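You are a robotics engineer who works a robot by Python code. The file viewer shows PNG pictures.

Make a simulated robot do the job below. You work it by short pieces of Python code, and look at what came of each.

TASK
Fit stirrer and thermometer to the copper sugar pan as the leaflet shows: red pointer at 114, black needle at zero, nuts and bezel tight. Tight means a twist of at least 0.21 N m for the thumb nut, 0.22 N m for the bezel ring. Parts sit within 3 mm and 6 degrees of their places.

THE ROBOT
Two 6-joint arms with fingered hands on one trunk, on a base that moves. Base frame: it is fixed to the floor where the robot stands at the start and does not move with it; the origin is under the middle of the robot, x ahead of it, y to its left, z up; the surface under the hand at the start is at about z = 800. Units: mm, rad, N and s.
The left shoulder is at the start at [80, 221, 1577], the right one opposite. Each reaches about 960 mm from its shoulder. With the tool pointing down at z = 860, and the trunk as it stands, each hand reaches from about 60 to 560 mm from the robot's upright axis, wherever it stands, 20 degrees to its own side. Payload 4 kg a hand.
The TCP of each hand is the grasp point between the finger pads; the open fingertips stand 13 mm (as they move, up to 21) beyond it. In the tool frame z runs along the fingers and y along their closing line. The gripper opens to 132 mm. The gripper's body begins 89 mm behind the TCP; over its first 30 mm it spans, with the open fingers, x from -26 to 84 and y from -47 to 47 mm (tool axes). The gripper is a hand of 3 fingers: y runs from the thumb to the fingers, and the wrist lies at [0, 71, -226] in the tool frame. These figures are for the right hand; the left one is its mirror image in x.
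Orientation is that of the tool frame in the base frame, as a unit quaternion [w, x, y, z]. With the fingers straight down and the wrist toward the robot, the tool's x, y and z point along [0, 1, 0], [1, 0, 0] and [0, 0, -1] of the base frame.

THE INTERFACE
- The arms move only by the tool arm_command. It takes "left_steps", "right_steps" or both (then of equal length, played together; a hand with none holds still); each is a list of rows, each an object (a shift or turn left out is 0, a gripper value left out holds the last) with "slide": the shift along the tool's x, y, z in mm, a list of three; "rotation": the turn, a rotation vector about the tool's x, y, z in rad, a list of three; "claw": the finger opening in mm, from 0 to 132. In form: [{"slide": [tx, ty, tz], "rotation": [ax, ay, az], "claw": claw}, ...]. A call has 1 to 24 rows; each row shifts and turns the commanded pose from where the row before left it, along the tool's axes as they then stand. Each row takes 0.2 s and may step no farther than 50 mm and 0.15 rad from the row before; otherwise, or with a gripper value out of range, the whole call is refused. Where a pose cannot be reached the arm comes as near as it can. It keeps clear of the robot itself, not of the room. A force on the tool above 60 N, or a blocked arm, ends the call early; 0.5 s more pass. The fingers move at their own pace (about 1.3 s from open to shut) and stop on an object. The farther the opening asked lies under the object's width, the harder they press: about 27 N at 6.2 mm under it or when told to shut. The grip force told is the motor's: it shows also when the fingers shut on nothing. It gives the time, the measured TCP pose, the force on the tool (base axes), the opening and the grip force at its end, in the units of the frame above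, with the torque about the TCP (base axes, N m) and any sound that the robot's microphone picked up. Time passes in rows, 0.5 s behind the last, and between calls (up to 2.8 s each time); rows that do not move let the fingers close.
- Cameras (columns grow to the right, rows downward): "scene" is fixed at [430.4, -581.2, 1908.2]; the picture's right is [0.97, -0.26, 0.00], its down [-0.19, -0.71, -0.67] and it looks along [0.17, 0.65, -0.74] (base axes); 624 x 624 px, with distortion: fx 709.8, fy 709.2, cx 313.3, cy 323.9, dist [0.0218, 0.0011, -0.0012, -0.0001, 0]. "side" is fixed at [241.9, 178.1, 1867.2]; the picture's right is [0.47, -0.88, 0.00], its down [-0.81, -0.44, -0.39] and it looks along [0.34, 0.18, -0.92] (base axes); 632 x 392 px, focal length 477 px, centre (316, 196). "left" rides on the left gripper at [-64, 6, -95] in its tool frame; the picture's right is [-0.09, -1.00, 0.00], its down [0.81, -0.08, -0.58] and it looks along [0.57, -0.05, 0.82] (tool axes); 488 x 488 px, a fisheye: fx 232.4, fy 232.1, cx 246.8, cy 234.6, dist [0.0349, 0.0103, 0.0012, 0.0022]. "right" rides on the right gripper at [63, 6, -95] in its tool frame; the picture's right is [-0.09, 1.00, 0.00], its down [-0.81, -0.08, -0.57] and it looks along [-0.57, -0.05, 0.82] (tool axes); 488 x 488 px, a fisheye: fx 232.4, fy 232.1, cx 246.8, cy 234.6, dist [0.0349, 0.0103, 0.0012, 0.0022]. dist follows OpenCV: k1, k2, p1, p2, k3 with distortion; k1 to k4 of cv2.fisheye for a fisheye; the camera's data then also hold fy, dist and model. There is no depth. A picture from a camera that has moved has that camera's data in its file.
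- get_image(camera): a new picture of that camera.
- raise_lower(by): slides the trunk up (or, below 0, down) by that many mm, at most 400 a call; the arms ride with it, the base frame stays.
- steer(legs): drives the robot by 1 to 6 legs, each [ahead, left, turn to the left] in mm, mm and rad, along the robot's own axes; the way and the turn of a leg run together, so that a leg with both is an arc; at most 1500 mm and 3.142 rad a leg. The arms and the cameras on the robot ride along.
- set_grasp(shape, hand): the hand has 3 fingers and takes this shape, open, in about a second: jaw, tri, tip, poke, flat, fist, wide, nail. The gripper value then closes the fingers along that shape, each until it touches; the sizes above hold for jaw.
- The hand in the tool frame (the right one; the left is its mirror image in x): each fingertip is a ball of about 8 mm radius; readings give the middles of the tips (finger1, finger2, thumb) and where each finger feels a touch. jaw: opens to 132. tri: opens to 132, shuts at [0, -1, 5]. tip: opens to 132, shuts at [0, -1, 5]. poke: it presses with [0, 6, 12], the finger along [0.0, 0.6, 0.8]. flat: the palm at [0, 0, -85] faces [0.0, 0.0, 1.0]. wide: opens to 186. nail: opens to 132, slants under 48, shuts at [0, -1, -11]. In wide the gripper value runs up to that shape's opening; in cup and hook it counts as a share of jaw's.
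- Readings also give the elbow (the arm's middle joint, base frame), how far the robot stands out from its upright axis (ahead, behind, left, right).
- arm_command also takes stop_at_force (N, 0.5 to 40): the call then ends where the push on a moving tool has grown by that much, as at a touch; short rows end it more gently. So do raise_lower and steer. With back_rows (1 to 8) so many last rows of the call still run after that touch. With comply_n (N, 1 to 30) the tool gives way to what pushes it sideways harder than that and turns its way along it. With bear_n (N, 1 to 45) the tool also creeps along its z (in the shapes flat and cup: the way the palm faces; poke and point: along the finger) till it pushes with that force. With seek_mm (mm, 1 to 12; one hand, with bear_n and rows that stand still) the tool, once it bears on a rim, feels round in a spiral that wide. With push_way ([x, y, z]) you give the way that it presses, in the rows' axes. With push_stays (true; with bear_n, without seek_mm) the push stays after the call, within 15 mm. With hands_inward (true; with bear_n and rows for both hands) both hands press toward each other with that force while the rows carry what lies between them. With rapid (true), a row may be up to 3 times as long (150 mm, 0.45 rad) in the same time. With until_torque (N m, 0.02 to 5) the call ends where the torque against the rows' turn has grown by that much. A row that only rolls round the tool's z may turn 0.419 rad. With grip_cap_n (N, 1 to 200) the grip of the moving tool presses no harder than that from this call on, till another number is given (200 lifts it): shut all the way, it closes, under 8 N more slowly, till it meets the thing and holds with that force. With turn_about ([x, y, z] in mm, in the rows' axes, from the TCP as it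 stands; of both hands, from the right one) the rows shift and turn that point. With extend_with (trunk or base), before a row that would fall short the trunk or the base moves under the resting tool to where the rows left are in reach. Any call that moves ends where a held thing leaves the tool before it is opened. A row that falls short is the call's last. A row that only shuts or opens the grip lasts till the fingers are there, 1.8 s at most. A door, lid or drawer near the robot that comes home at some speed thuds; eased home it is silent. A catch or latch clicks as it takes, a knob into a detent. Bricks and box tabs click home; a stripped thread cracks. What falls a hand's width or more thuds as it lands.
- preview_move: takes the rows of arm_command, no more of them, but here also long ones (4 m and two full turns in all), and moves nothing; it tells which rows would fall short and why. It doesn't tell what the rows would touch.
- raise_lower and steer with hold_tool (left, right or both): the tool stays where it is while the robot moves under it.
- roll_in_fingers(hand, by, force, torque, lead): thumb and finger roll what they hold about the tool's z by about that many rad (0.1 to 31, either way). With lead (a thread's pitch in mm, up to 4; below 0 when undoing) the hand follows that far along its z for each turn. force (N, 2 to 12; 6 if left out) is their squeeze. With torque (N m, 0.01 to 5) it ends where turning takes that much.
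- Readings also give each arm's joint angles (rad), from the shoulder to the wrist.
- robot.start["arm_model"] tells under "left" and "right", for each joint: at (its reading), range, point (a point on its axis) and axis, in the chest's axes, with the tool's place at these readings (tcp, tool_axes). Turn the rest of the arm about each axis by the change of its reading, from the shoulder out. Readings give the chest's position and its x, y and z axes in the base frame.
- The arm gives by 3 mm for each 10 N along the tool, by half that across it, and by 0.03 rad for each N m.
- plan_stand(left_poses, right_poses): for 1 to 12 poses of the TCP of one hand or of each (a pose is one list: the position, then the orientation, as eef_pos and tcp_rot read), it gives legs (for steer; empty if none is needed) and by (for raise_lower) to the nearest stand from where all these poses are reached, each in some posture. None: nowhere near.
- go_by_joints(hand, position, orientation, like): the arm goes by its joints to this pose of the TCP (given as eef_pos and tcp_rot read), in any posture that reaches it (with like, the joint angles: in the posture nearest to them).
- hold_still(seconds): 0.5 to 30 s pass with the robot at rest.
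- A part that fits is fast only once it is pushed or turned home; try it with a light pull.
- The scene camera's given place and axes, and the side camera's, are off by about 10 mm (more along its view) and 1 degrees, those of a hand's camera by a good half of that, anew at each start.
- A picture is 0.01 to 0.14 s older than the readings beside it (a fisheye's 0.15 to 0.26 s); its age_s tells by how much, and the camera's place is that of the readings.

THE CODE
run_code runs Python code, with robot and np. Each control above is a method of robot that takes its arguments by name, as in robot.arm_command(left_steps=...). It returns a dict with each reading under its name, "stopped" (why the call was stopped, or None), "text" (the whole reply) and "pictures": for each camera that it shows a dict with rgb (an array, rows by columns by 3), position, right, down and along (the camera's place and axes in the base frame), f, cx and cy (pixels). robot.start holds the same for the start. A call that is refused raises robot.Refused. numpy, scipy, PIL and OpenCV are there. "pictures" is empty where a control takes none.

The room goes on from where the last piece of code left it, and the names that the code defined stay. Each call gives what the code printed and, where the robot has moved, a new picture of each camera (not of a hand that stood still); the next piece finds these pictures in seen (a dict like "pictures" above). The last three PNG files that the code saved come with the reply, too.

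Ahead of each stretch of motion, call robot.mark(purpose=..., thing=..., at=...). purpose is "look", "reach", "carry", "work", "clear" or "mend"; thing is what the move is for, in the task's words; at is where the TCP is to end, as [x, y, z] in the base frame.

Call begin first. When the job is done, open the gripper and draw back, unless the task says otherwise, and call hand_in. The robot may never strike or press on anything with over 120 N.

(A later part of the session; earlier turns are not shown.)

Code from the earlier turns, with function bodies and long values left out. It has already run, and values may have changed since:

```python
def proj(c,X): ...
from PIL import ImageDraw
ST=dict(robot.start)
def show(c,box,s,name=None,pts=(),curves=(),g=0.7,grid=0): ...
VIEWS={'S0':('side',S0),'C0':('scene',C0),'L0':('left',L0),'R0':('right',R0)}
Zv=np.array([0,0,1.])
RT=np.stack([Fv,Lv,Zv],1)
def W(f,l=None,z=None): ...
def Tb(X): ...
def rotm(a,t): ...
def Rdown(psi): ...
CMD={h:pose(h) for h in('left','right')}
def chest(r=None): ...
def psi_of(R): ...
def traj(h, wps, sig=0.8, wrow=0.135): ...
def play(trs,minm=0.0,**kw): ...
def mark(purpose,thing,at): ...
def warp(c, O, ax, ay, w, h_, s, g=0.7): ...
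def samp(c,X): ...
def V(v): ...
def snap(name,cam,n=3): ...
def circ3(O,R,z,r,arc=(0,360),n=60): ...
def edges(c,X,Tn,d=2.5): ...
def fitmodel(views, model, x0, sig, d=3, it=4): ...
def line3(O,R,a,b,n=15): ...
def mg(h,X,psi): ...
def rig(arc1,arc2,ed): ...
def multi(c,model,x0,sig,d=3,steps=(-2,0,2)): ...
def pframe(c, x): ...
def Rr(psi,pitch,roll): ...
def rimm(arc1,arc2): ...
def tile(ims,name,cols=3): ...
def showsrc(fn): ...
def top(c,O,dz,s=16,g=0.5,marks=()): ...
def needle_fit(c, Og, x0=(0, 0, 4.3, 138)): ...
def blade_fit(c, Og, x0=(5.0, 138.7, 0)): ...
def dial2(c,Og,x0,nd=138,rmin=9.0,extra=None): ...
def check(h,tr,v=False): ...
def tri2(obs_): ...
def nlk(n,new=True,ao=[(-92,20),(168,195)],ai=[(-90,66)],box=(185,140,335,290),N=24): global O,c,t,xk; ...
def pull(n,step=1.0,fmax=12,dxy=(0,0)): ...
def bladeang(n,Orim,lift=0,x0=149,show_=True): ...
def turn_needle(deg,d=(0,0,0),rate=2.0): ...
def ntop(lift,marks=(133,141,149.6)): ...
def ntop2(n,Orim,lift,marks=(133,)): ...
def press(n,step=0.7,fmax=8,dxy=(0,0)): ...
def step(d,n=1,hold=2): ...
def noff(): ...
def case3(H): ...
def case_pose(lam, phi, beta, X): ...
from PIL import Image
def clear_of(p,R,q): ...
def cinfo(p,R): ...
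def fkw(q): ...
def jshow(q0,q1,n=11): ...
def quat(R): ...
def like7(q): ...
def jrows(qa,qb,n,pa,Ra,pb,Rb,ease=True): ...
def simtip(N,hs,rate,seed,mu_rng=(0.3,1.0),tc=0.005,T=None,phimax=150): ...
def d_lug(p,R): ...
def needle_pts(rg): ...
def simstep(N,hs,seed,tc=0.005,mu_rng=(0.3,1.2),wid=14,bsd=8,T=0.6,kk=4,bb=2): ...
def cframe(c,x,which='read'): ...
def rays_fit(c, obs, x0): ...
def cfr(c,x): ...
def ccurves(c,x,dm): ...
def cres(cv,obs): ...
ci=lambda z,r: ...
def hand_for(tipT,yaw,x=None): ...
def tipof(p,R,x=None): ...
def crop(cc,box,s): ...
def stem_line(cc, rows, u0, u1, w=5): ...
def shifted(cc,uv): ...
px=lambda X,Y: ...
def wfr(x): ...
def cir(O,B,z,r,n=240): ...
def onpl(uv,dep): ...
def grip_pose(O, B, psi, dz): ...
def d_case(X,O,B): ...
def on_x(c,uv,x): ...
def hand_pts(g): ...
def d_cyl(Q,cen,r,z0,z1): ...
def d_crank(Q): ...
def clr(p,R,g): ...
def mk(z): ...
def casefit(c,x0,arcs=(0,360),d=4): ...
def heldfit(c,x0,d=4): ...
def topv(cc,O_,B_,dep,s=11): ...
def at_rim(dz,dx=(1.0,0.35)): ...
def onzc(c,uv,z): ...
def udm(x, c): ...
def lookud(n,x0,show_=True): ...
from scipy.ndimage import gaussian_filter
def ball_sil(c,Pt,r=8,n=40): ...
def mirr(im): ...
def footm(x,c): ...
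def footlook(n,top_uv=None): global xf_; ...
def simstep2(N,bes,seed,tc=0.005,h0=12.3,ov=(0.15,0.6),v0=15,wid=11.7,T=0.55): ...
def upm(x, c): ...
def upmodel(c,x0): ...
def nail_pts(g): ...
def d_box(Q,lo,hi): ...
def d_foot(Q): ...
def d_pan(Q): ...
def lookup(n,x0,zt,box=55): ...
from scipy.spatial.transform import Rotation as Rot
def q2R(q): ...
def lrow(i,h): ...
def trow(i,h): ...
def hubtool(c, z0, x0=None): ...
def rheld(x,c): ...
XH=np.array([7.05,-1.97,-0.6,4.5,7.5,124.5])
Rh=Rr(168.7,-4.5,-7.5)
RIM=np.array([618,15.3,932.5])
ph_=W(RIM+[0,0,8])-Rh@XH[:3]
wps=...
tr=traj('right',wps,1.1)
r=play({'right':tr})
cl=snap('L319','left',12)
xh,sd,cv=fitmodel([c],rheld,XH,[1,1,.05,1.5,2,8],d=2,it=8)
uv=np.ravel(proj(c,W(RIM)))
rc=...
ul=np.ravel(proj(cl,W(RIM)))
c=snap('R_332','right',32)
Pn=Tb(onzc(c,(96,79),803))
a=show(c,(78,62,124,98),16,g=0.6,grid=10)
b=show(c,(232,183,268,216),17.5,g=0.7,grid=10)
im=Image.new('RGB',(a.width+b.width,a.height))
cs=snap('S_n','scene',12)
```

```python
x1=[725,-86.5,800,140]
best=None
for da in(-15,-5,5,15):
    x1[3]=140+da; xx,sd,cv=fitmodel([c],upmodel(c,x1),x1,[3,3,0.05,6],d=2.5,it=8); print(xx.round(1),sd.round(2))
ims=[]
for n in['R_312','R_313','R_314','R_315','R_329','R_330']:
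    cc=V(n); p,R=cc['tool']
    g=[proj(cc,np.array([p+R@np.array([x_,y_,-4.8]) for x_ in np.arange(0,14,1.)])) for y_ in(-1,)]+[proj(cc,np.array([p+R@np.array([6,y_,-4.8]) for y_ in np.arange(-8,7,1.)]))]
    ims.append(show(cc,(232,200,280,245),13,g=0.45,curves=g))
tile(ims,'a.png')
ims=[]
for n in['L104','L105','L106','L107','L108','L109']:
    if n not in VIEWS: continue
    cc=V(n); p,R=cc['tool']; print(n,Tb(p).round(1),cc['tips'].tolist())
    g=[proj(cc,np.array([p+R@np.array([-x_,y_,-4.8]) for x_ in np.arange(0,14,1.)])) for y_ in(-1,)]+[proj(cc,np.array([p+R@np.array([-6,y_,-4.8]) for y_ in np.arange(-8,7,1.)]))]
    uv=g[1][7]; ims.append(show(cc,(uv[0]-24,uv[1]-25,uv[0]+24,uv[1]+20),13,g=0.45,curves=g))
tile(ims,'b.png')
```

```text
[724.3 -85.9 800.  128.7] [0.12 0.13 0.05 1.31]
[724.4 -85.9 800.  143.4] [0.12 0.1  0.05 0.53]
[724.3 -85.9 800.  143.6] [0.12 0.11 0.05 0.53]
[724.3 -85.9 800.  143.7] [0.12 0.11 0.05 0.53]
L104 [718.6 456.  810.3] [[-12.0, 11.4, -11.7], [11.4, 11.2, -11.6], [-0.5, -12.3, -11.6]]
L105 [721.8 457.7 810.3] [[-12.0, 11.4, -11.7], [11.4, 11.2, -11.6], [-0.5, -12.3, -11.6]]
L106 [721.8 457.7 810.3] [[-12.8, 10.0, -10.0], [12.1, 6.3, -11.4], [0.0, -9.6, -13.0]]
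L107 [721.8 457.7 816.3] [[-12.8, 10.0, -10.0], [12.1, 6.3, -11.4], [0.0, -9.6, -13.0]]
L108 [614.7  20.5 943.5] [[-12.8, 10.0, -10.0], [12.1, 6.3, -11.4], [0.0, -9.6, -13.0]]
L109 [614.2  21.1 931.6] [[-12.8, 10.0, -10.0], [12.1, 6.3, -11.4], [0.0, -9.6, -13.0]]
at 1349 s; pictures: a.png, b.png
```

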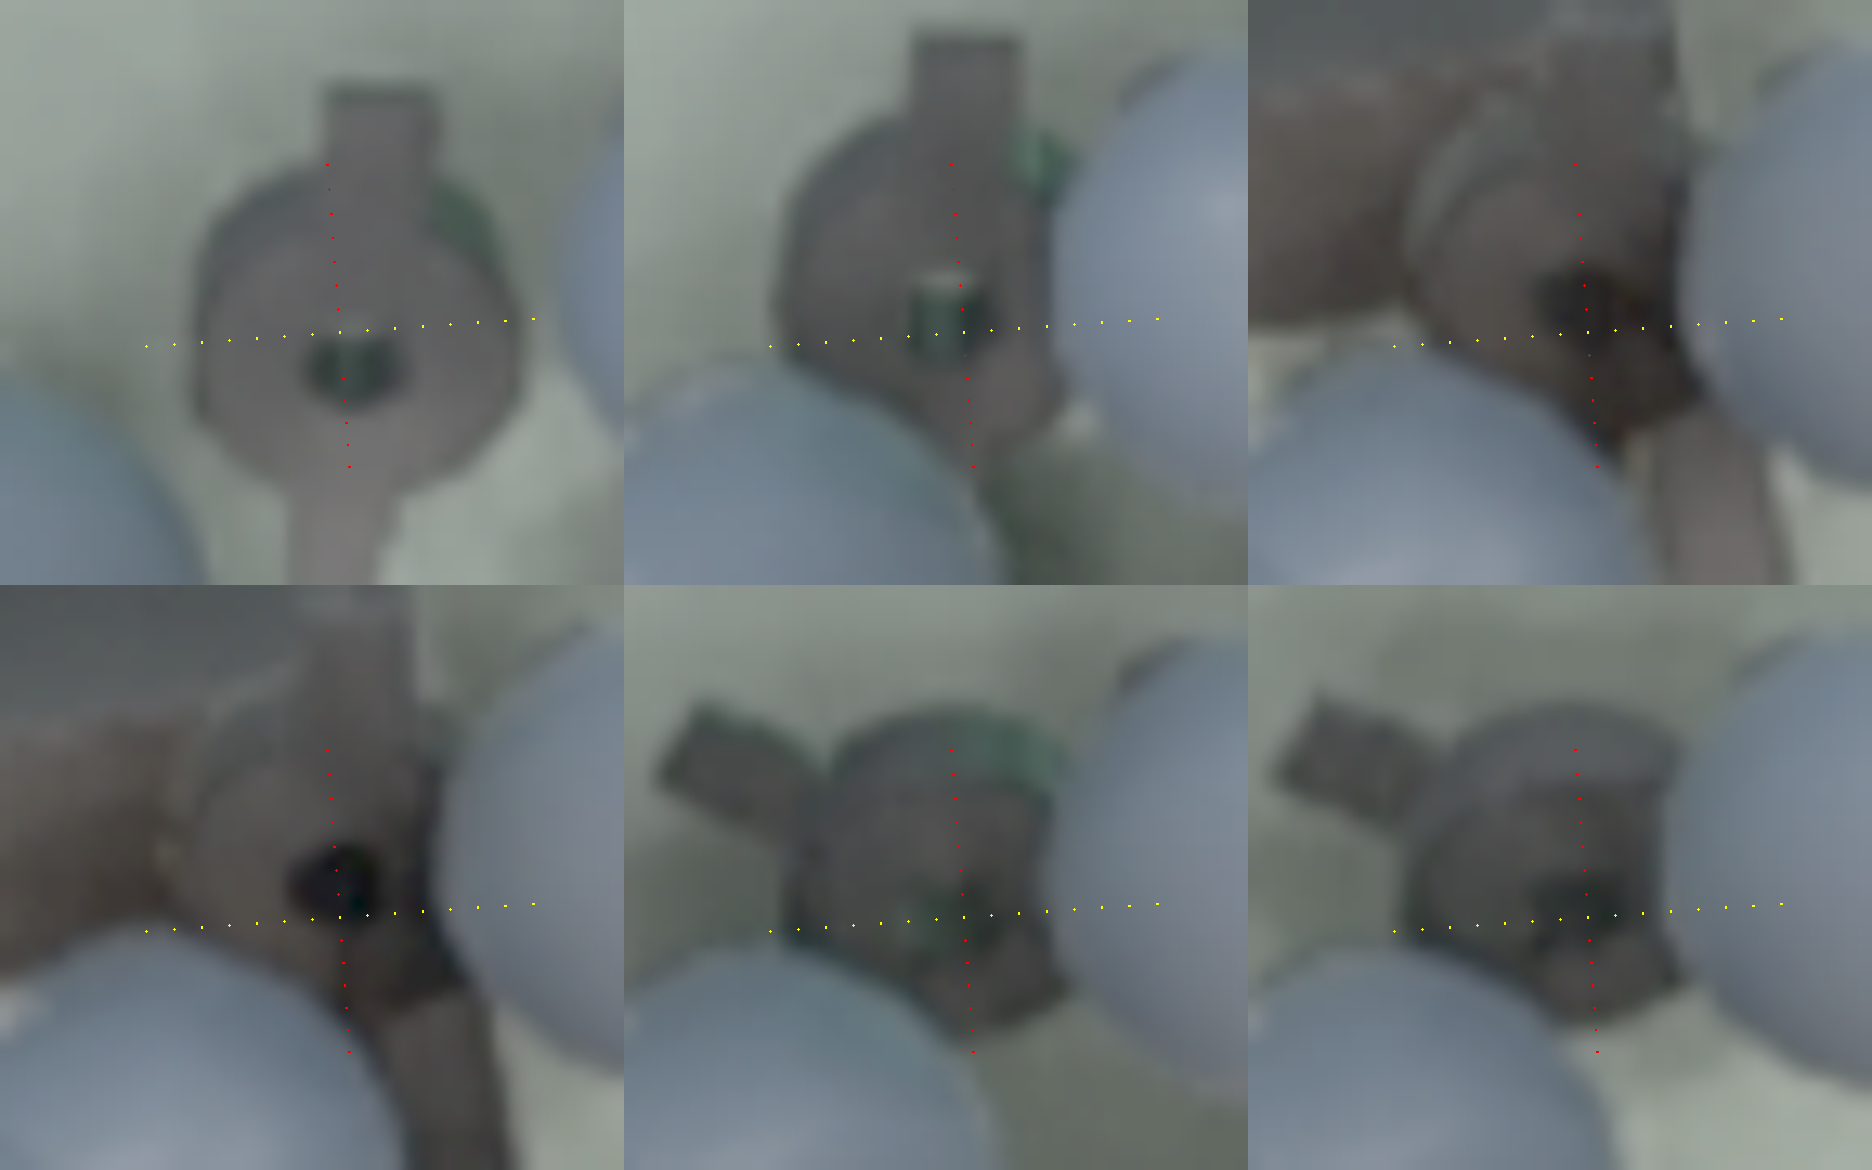

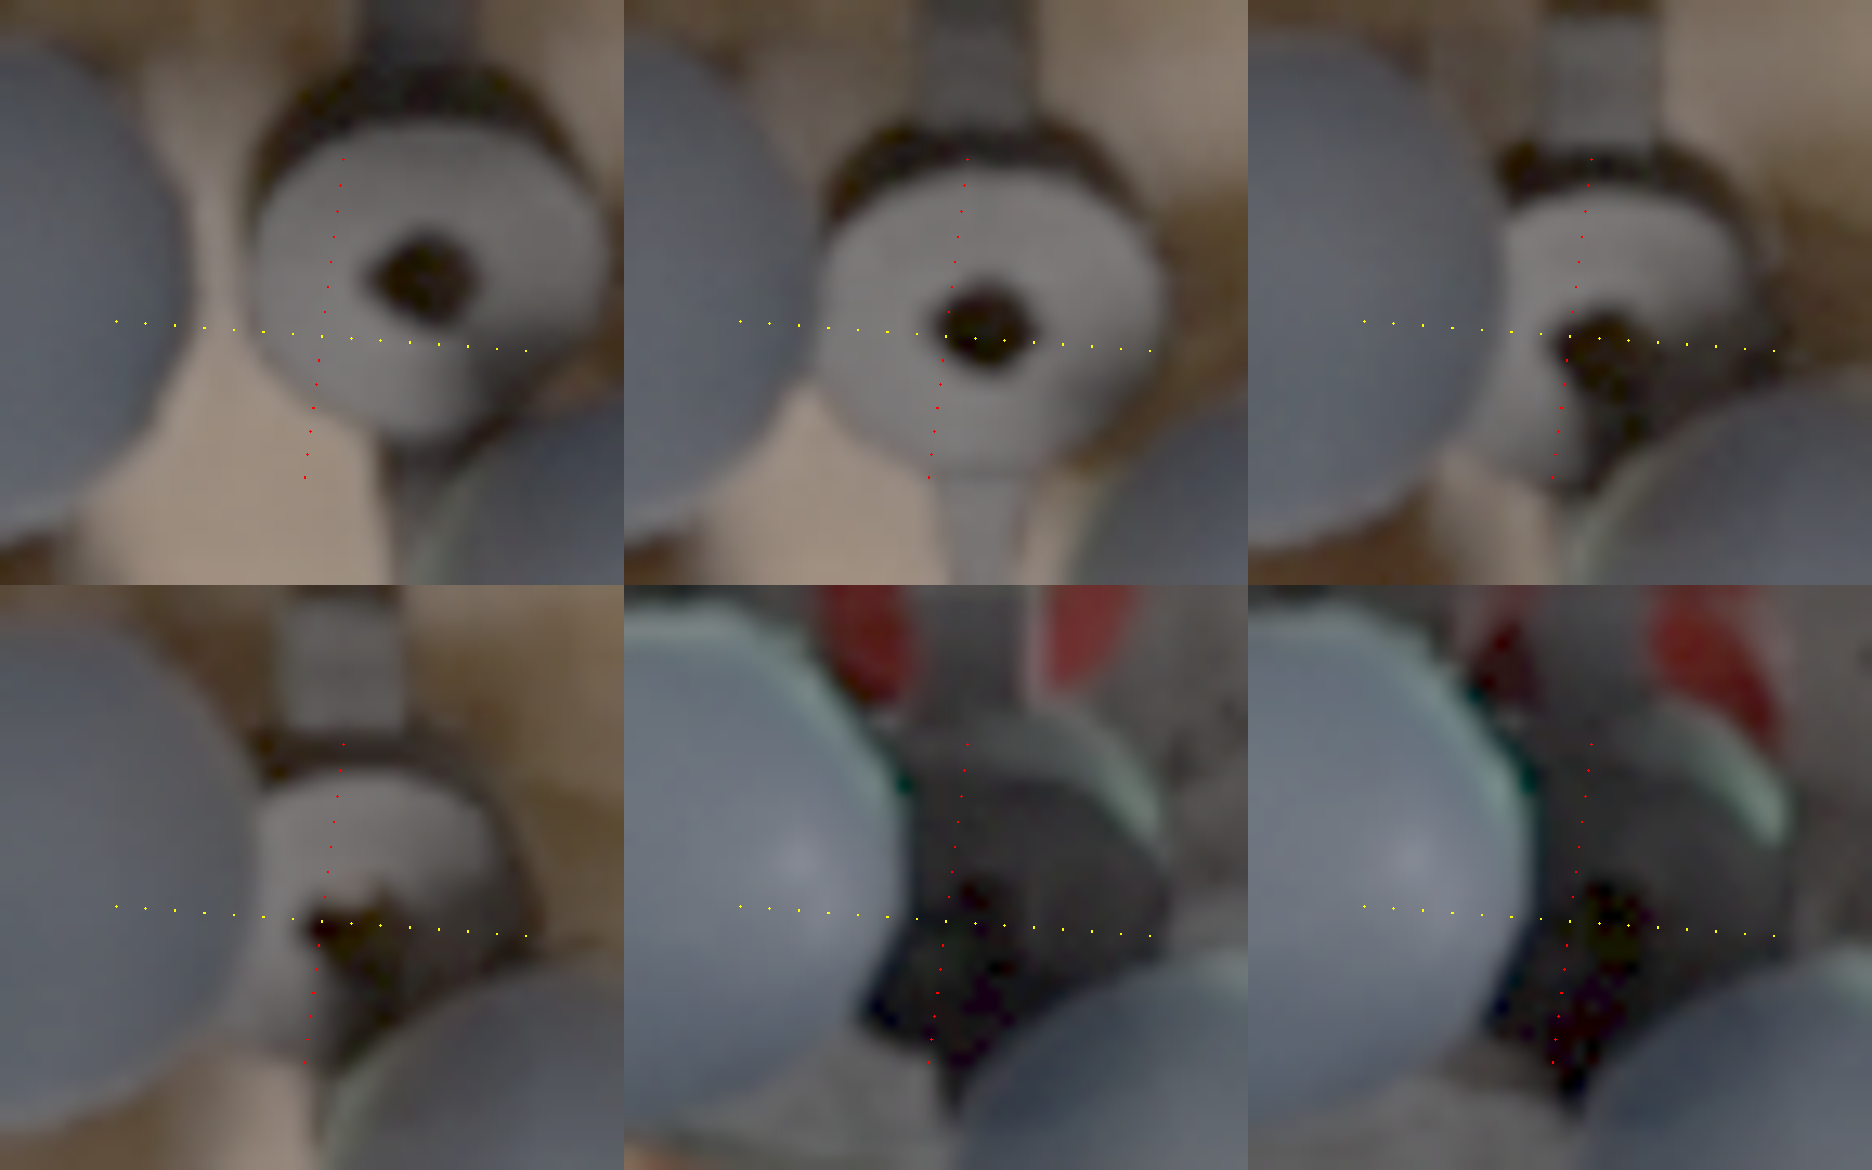

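```python
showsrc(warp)
def hubview(n,uv,zt_,hd,s=36,g=0.45,rng=None):
    cc=V(n); p,R=cc['tool']; O=onzc(cc,uv,zt_); a=np.radians(hd); e1=W(np.cos(a),np.sin(a),0); e2=W(-np.sin(a),np.cos(a),0)
    t=(np.arange(16*s)-8*s+.5)/s; X=O+t[None,:,None]*e1-t[:,None,None]*e2; f=samp(cc,X); f=f.mean(2); lo,hi=np.percentile(f,[1,80]) if rng is None else rng
    im=Image.fromarray((np.clip((f-lo)/(hi-lo),0,1)**0.7*255).astype(np.uint8)).convert('RGB'); d=ImageDraw.Draw(im)
    for k in np.radians(np.arange(0,360,15)): X_,Y_=8*s+6.05*s*np.cos(k),8*s+6.05*s*np.sin(k); d.ellipse([X_-1,Y_-1,X_+1,Y_+1],fill='red')
    return im
def pxof(n,xy): 
    cc=V(n); p,R=cc['tool']; return np.ravel(proj(cc,p+R@np.array(xy,float)))
ims=[]
for n,xy,hd in [('L104',(-8.3,-4.5,-4.8),157+90),('L105',(-6.45,-2.4,-4.8),157+90),('R_312',(4.45,-0.6,-4.8),109-90+5),('R_326',(6.0,-0.3,-5.2),108.6),('R_327',(4.75,0.1,-5),108.6),('R_328',(5.4,-0.1,-5),108.6)]:
    cc=V(n); p,R=cc['tool']; ims.append(hubview(n,pxof(n,xy),(p+R@np.array(xy))[2],hd))
tile(ims,'a.png')
```

```text
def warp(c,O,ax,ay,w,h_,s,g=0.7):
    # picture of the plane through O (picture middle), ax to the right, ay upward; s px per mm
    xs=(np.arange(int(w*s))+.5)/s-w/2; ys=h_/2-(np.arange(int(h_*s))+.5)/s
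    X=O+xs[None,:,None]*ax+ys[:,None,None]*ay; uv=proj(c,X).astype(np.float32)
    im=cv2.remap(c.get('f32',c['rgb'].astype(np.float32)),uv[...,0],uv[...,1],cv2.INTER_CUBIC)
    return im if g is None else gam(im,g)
at 1349 s; pictures: a.png
```

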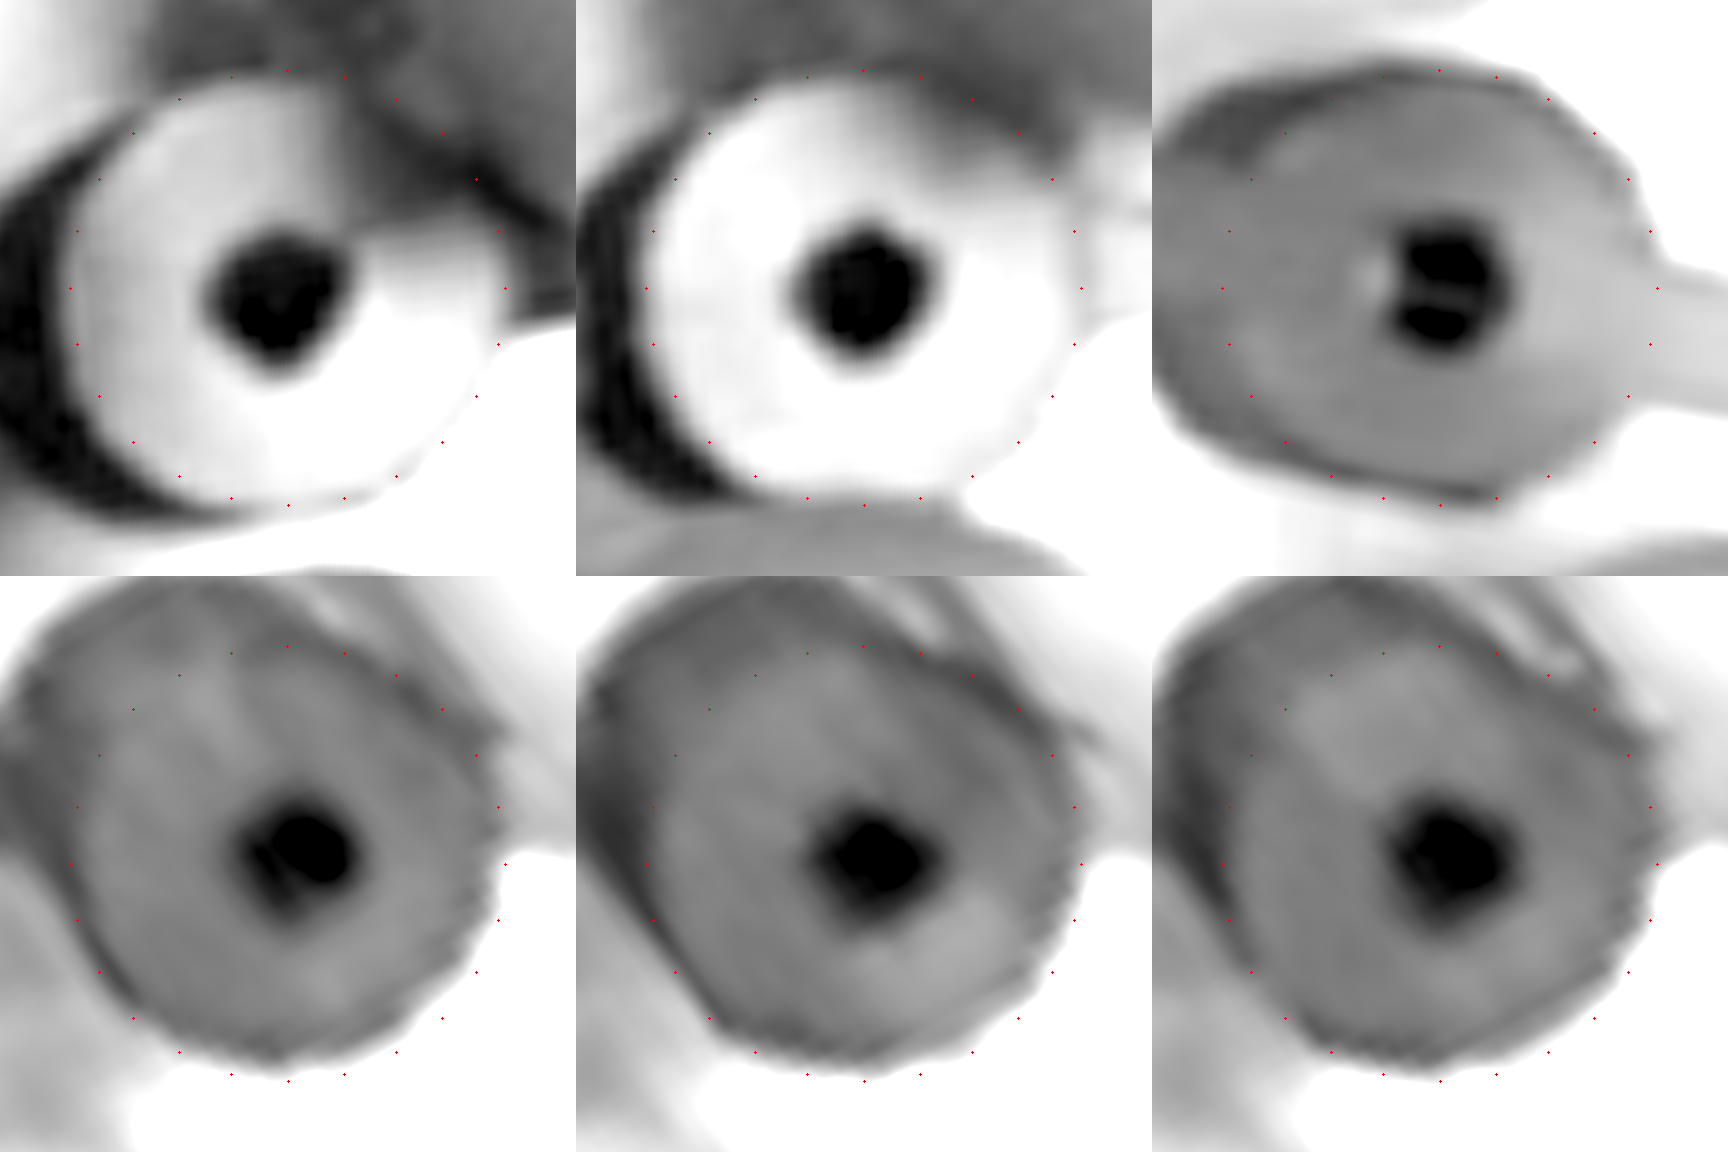

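```python
xn_=np.array([724.3,-85.9,800,143.6]); pc,Rc=chest()
for beta in(32,38,44,82):
    ps=143.6+90-beta
    for tl in[(-5,-7),(-3,-6),(0,-6),(-7,-9)]:
        Rp=Rr(ps,*tl); pp=W(xn_[0],xn_[1],804.3)-Rp@np.array([6,-1,-4.7]); m=mg('right',Tb(pp),Rp)
        print(beta,'pick psi %.0f'%ps,tl,'%.2f'%m[0],m[1].round(2))
    Rp=Rr(224-beta,-7.5,-9.5); m=mg('right',(618,22,925),Rp); print('   case psi',224-beta,'%.2f'%m[0],m[1].round(2))
print([ (j['range']) for j in robot.start['arm_model']['right']['joints']] if 'joints' in robot.start['arm_model']['right'] else robot.start['arm_model']['right'].keys())
```

```text
32 pick psi 202 (-5, -7) 0.30 [-0.18  0.02  1.11  0.4  -0.58  2.7 ]
32 pick psi 202 (-3, -6) 0.31 [-0.18 -0.    1.13  0.4  -0.54  2.69]
32 pick psi 202 (0, -6) 0.38 [-0.18 -0.03  1.15  0.47 -0.49  2.63]
32 pick psi 202 (-7, -9) 0.32 [-0.16  0.04  1.08  0.43 -0.63  2.69]
   case psi 192 0.33 [-0.6  -0.25  1.77 -0.09 -0.94 -2.67]
38 pick psi 196 (-5, -7) 0.11 [-0.19  0.01  1.12  0.29 -0.55  2.89]
38 pick psi 196 (-3, -6) 0.10 [-0.2  -0.01  1.14  0.27 -0.5   2.9 ]
38 pick psi 196 (0, -6) 0.14 [-0.2  -0.04  1.16  0.31 -0.45  2.86]
38 pick psi 196 (-7, -9) 0.14 [-0.17  0.03  1.1   0.34 -0.59  2.86]
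   case psi 186 0.48 [-0.62 -0.25  1.77 -0.18 -0.95 -2.52]
44 pick psi 190 (-5, -7) -0.10 [-0.21  0.    1.13  0.16 -0.52  3.1 ]
44 pick psi 190 (-3, -6) -0.13 [-0.22 -0.02  1.15  0.12 -0.48  3.14]
44 pick psi 190 (0, -6) -0.13 [-0.22 -0.04  1.16  0.12 -0.42  3.13]
44 pick psi 190 (-7, -9) -0.04 [-0.18  0.02  1.11  0.23 -0.56  3.05]
   case psi 180 0.63 [-0.64 -0.26  1.77 -0.25 -0.98 -2.37]
82 pick psi 152 (-5, -7) 0.74 [-0.32  0.01  1.13 -0.57 -0.7  -1.93]
82 pick psi 152 (-3, -6) 0.74 [-0.34  0.    1.13 -0.64 -0.7  -1.86]
82 pick psi 152 (0, -6) 0.75 [-0.37 -0.01  1.13 -0.74 -0.7  -1.77]
82 pick psi 152 (-7, -9) 0.75 [-0.28  0.    1.13 -0.49 -0.67 -2.  ]
   case psi 142 0.70 [-0.76 -0.23  1.75 -0.56 -1.31 -1.58]
dict_keys(['at', 'range', 'point', 'axis', 'slides', 'tcp', 'tool_axes'])
at 1349 s; pictures: none, as the robot has not moved
```

```python
ZH=805.1; Rp=Rr(151.6,-2,-5); HUBT=np.array([5.6,-1.3,-4.4])
pp=W(xn_[0],xn_[1],ZH)-Rp@HUBT; p,R=CMD['right']
wps=[(W(640,2,958),Rr(166,-4,-7),12,6),(W(716,-70,950),Rr(156,-3,-6),26,12),(W(728,-84,890),Rp,26,12),(pp+Zv*16,Rp,22,12),(pp+Zv*3,Rp,5,12)]
tr=traj('right',wps,1.0)
for e in tr[::2]:
    Q=(e[0]+nail_pts(e[2])@e[1].T)@RT
    print(Tb(e[0]).round(1),'%.0f'%psi_of(e[1]),'pan %.0f crank %.0f bridge %.0f case %.0f foot %.0f'%(d_pan(Q).min(),d_crank(Q).min(),d_box(Q,[594,-66,880],[640,220,925]).min(),d_box(Q,[589,-14,900],[647,44,933]).min(),d_foot(Q).min()))
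print(check('right',tr),Tb(pp))
# rim and spindle tip from the view at the case
c=V('R_332')
rim2=lambda a1,a2:(lambda x,c:[circ3(W(x[:3]),RT,0,28.4,a1,n=90),circ3(W(x[:3]),RT,0,24.87,a2,n=90)])
xk,sd,cv=fitmodel([c],rim2([(-195,-178),(-45,10)],[(-170,-40)]),[618.5,16,932.5],[2,2,2],d=4,it=8); print(xk.round(2),sd.round(2))
tipc=[proj(c,circ3(W(xk),RT,-4.6,1.5,n=16)[0]),proj(c,circ3(W(xk),RT,-8.9,6.05,n=30)[0])]
show(c,(188,150,310,248),11,'a.png',g=0.6,curves=cv[0]+tipc,grid=10)
```

```text
[618.6  21.5 941.9] 169 pan 28 crank 36 bridge 27 case 19 foot 195
[629.3  11.8 949.6] 168 pan 35 crank 44 bridge 35 case 27 foot 194
[653.2 -10.6 955.7] 164 pan 41 crank 63 bridge 41 case 34 foot 181
[690.  -45.3 952.1] 160 pan 46 crank 100 bridge 46 case 43 foot 160
[717.6 -72.4 930.1] 155 pan 44 crank 127 bridge 45 case 56 foot 136
[726.5 -82.  883.5] 152 pan 33 crank 136 bridge 34 case 53 foot 93
[726.5 -81.2 839. ] 152 pan 33 crank 136 bridge 34 case 54 foot 56
[725.9 -80.  812.6] 152 pan 34 crank 141 bridge 39 case 62 foot 42
[725.9 -80.  805. ] 152 pan 38 crank 143 bridge 41 case 66 foot 41
0.715231953748177 [725.86 -79.97 801.25]
[619.51  15.66 932.11] [0.08 0.15 0.32]
at 1349 s; pictures: a.png
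```

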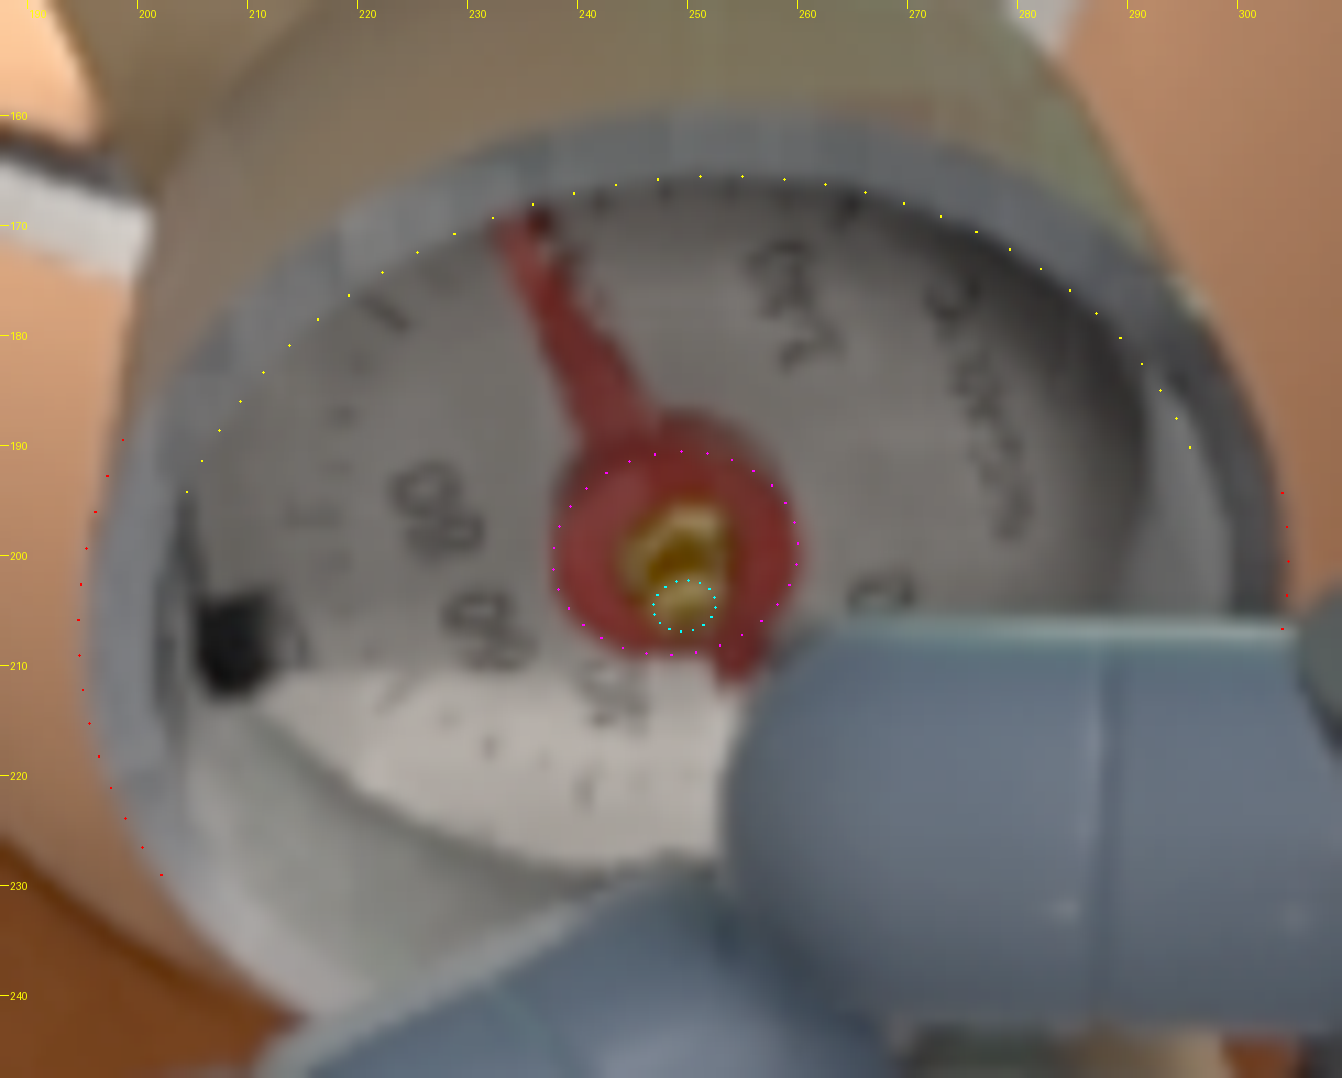

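```python
RIMC=xk.copy()
mark('mend','black needle',pp)
r=play({'right':tr}); print(ST['right_fingertips'],r.get('right_touch'))
def lk2(n,z0=(-3,-4,-5),hd=None):
    global c
    c=snap(n,'right',20); p,R=c['tool']; uv=np.ravel(proj(c,W(xn_[0],xn_[1],ZH-.4)))
    g_=gaussian_filter(c['f32'].mean(2),1.2); u0,v0=int(round(uv[0])),int(round(uv[1])); k=7; sub=g_[v0-k:v0+k+1,u0-k:u0+k+1]; j,i=np.unravel_index(sub.argmin(),sub.shape)
    h0=(onzc(c,(u0-k+i,v0-k+j),ZH-4.3)-p)@R; h1=(onzc(c,(u0-k+i,v0-k+j),ZH-.3)-Zv*4-p)@R
    tl=-np.degrees(Rot.from_matrix(Rdown(psi_of(R)).T@R).as_rotvec()); b0=psi_of(R)+90-(xn_[3] if hd is None else hd)
    x,sd,cv=fitmodel([c],rheld2,[*h1,tl[0],tl[1],b0],[1,1,.02,.3,.3,5],d=2,it=8)
    O,Rn=pframe(c,x); top_=(O-Rn[:,2]*4.3-p)@R; C=(c['position']-p)@R
    print('fit',x.round(2),'hub top',top_.round(2),'heading %.1f'%np.degrees(np.arctan2(*Tb(Rn[:,0])[[1,0]])),[(C+(top_-C)*(z-C[2])/(top_[2]-C[2])).round(2) for z in z0])
    uv=np.ravel(proj(c,O)); show(c,(uv[0]-42,uv[1]-26,uv[0]+48,uv[1]+44),12,'a.png',g=0.45,curves=cv[0],grid=10); return x,top_
def rheld2(x,c):
    O,R=pframe(c,x); H=4.3; r=5.95; b=x[5]
    return [circ3(O,R,-H,r,[(125-b,215-b)],n=60),circ3(O,R,0,r,[(-45-b,50-b)],n=60),line3(O,R,(-10.75,-1.3,-.3),(-10.75,1.3,-.3),4),line3(O,R,(-10.2,2.0,-1.2),(-7.3,2.0,-1.2),5),line3(O,R,(-10.2,-2.0,0),(-7,-2.0,0),5)]
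x,top_=lk2('R_333')
```

```text
right T [726.5 -81.6 801.9] psi 151.7 tilt 5.3 d_cmd [ 0.7 -1.6 -2.4] 0.1 deg F [-0.2  0.5  0.1] Tq [-0.02 -0.01  0.03] gap 11.2 grip 0.1
[[11.9, 14.2, -11.1], [-11.4, 14.2, -10.9], [0.0, -14.8, -12.5]] None
fit [ 6.56  1.22  3.02  2.    4.9  96.93] hub top [ 6.2   1.37 -1.26] heading 144.7 [array([ 7.29,  1.33, -3.  ]), array([ 7.92,  1.31, -4.  ]), array([ 8.54,  1.29, -5.  ])]
at 1353 s; pictures: scene, right, side, a.png
```

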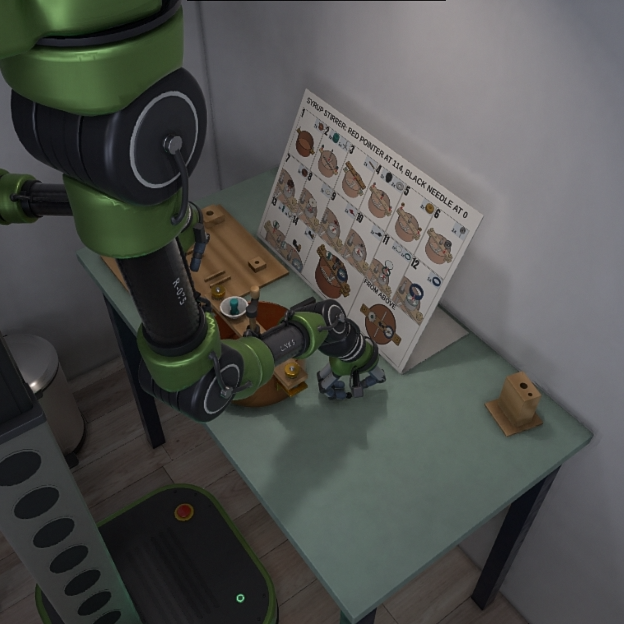

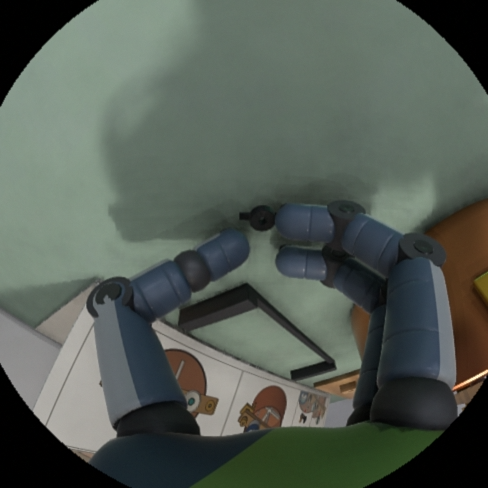

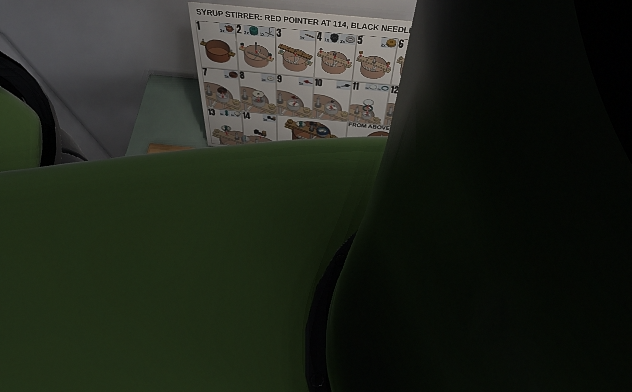

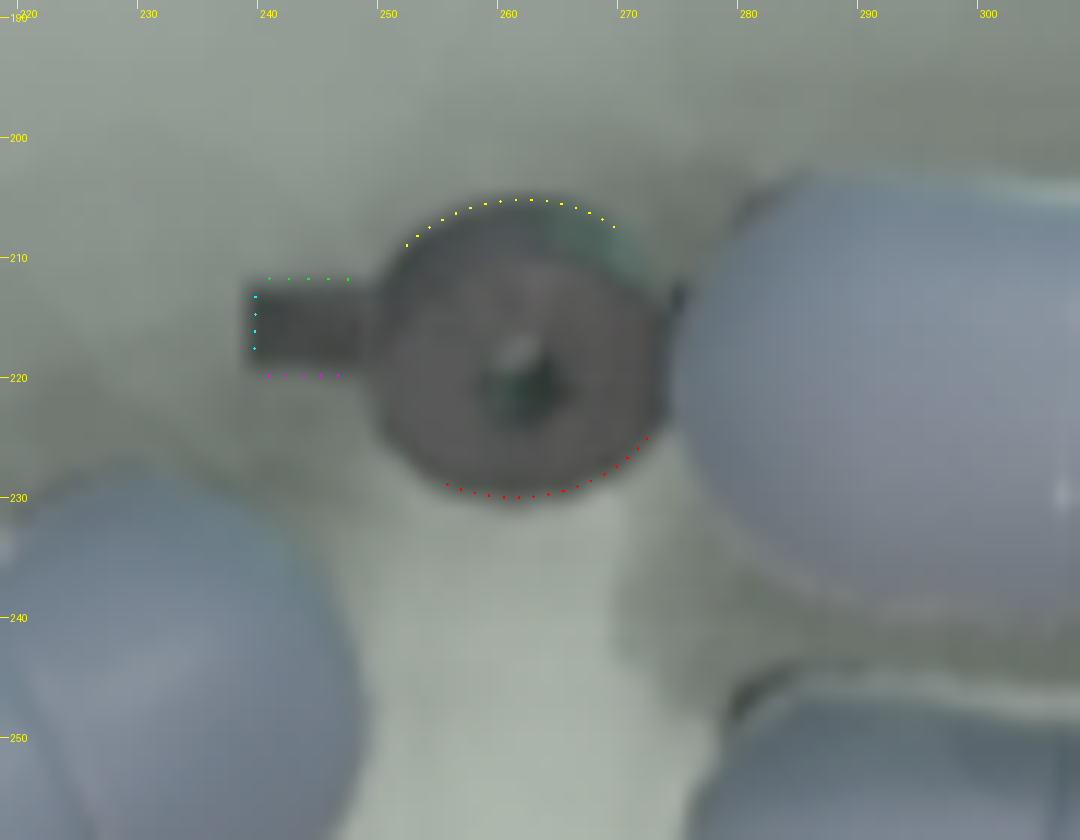

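```python
A=V('R_328'); B=V('R_333')
a=show(A,(90,240,400,440),3.1,g=0.6,grid=20); b=show(B,(90,240,400,440),3.1,g=0.6,grid=20)
tile([a,b],'a.png',2)
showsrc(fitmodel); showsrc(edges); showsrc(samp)
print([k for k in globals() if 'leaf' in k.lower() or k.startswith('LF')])
```

```text
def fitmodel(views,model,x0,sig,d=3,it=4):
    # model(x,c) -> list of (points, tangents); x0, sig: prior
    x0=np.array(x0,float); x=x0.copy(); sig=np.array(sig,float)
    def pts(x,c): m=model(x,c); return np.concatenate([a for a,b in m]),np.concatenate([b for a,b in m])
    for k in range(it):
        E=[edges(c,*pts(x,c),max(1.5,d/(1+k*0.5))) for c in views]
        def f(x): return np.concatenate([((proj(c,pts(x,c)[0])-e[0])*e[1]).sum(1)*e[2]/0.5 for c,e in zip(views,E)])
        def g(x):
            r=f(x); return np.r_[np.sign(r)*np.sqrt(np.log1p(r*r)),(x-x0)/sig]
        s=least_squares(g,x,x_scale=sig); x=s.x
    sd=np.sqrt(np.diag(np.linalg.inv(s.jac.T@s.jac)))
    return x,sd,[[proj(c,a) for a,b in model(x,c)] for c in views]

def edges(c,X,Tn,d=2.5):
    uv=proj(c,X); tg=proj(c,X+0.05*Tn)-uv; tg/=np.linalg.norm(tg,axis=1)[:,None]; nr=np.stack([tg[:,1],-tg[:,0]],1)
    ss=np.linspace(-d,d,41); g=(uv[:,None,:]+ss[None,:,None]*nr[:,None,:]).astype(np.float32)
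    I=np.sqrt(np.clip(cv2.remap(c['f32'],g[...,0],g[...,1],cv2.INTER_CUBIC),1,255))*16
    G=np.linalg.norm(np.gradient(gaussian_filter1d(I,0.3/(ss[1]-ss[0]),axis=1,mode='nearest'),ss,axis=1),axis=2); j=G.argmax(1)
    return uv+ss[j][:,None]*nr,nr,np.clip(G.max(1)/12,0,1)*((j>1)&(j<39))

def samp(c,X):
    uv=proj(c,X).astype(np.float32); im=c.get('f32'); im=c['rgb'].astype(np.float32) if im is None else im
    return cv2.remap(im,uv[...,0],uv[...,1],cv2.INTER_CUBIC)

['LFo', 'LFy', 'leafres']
at 1353 s; pictures: a.png
```

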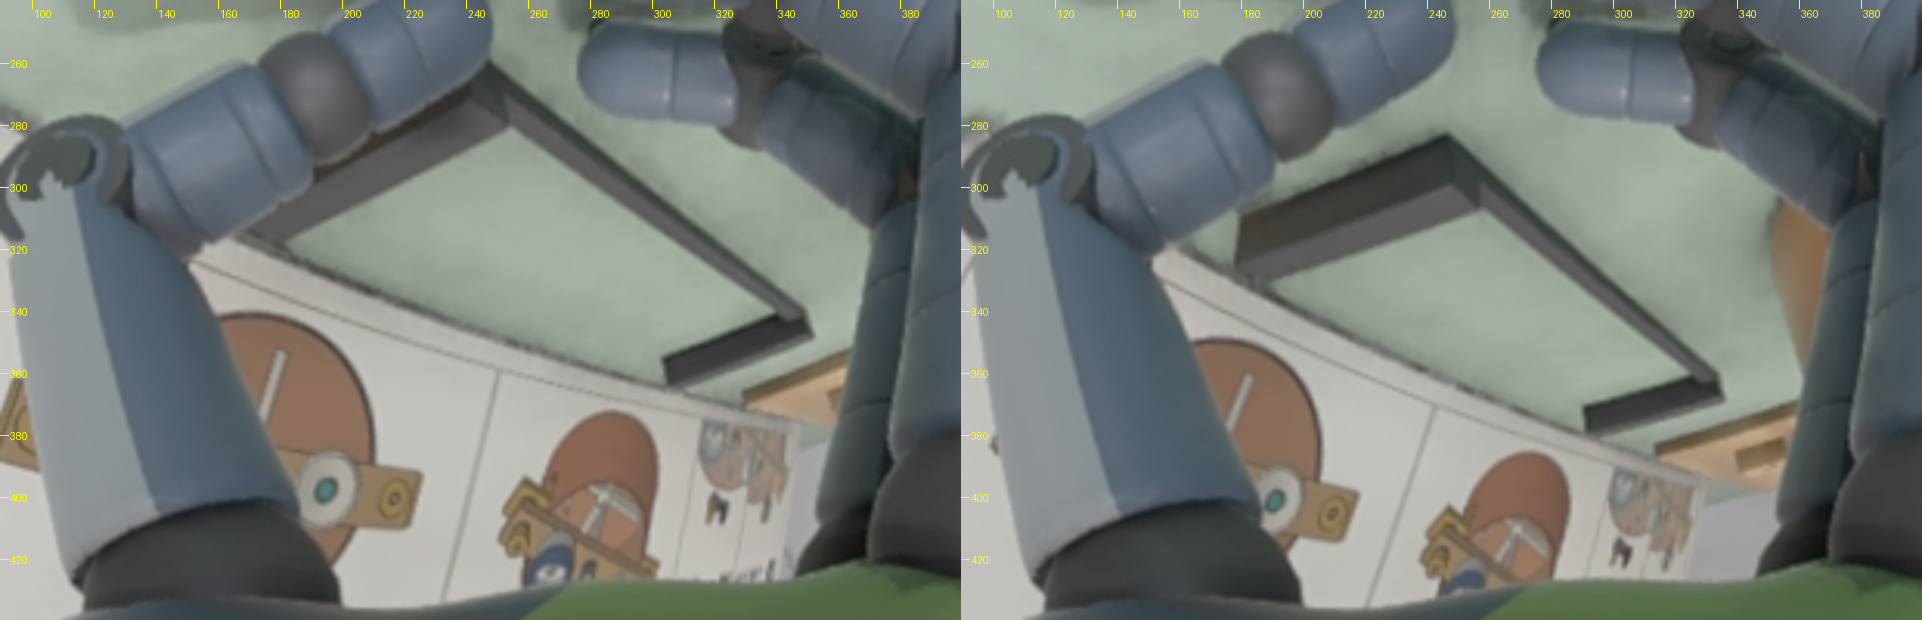

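```python
def stand_lines(g,full):
    f0,l0,yaw,w,ln,tp,dl,cd,ch,cf=g; O=W(f0,l0,800); Bm=RT@rotm(Zv,np.radians(yaw))
    Ls=[((2,w,tp),(ln-6,w,tp),22),((2,0,tp),(40,0,tp),12),((0,2,tp),(0,w-2,tp),5),((cf,w+12,0),(cf,dl-25,0),36),((cf+cd,w+22,ch),(cf+cd,dl-25,ch),36),((12,dl,0),(ln-3,dl,0),12),((3,dl+w,tp),(ln-3,dl+w,tp),12),((ln,dl,2.5),(ln,dl,tp-2),4),((0,3,0),(0,w-1,0),4)]
    if full: Ls+=[((2,0,0),(ln-3,0,0),20),((ln,0,2),(ln,0,tp-2),5)]
    return [line3(O,Bm,a,b,n) for a,b,n in Ls]
def moved(c,d):
    # model points as seen when the tool is shifted by d[:3] (table axes) and turned by d[3:] (deg) about the TCP
    p=c['tool'][0]; Rd=Rot.from_rotvec(RT@np.radians(d[3:6])).as_matrix(); return lambda m:[((P-p-RT@d[:3])@Rd+p,T@Rd) for P,T in m]
def joint(A,Bs,g0,d0=None,d=3):
    vs=[A]+Bs
    def m(x,c):
        k=[i for i,v in enumerate(vs) if v is c][0]; L=stand_lines(x[:10],c.get('full',False))
        return L if k==0 else moved(c,x[10+6*(k-1):16+6*(k-1)])(L)
    return fitmodel(vs,m,np.r_[g0,np.zeros(6*len(Bs)) if d0 is None else d0],[2,2,1,.5,2,.5,6,.5,.5,1]+[2,2,2,.3,.3,.3]*len(Bs),d=d,it=7)
B['full']=True
far=Tb(onzc(A,(304,356),800)); print(far)
g0=[756.2,-46.5,-0.6,11.7,61,12.4,far[1]+46.5,5,5,0]
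xs,sd,cv=joint(A,[B],g0,d=4); print(xs[:10].round(2),'\n',xs[10:].round(2),sd[10:].round(2))
tile([show(A,(160,250,360,380),4.8,g=0.6,curves=cv[0]),show(B,(160,260,360,390),4.8,g=0.6,curves=cv[1])],'a.png',2)
```

```text
[821.86 166.   800.  ]
[756.79 -45.23  -0.76  11.4   60.68  13.09 205.33   5.09   5.03   0.04] 
 [ 0.24  0.11 -1.3  -0.08  0.08 -0.05] [0.4  0.57 0.51 0.09 0.18 0.09]
at 1353 s; pictures: a.png
```

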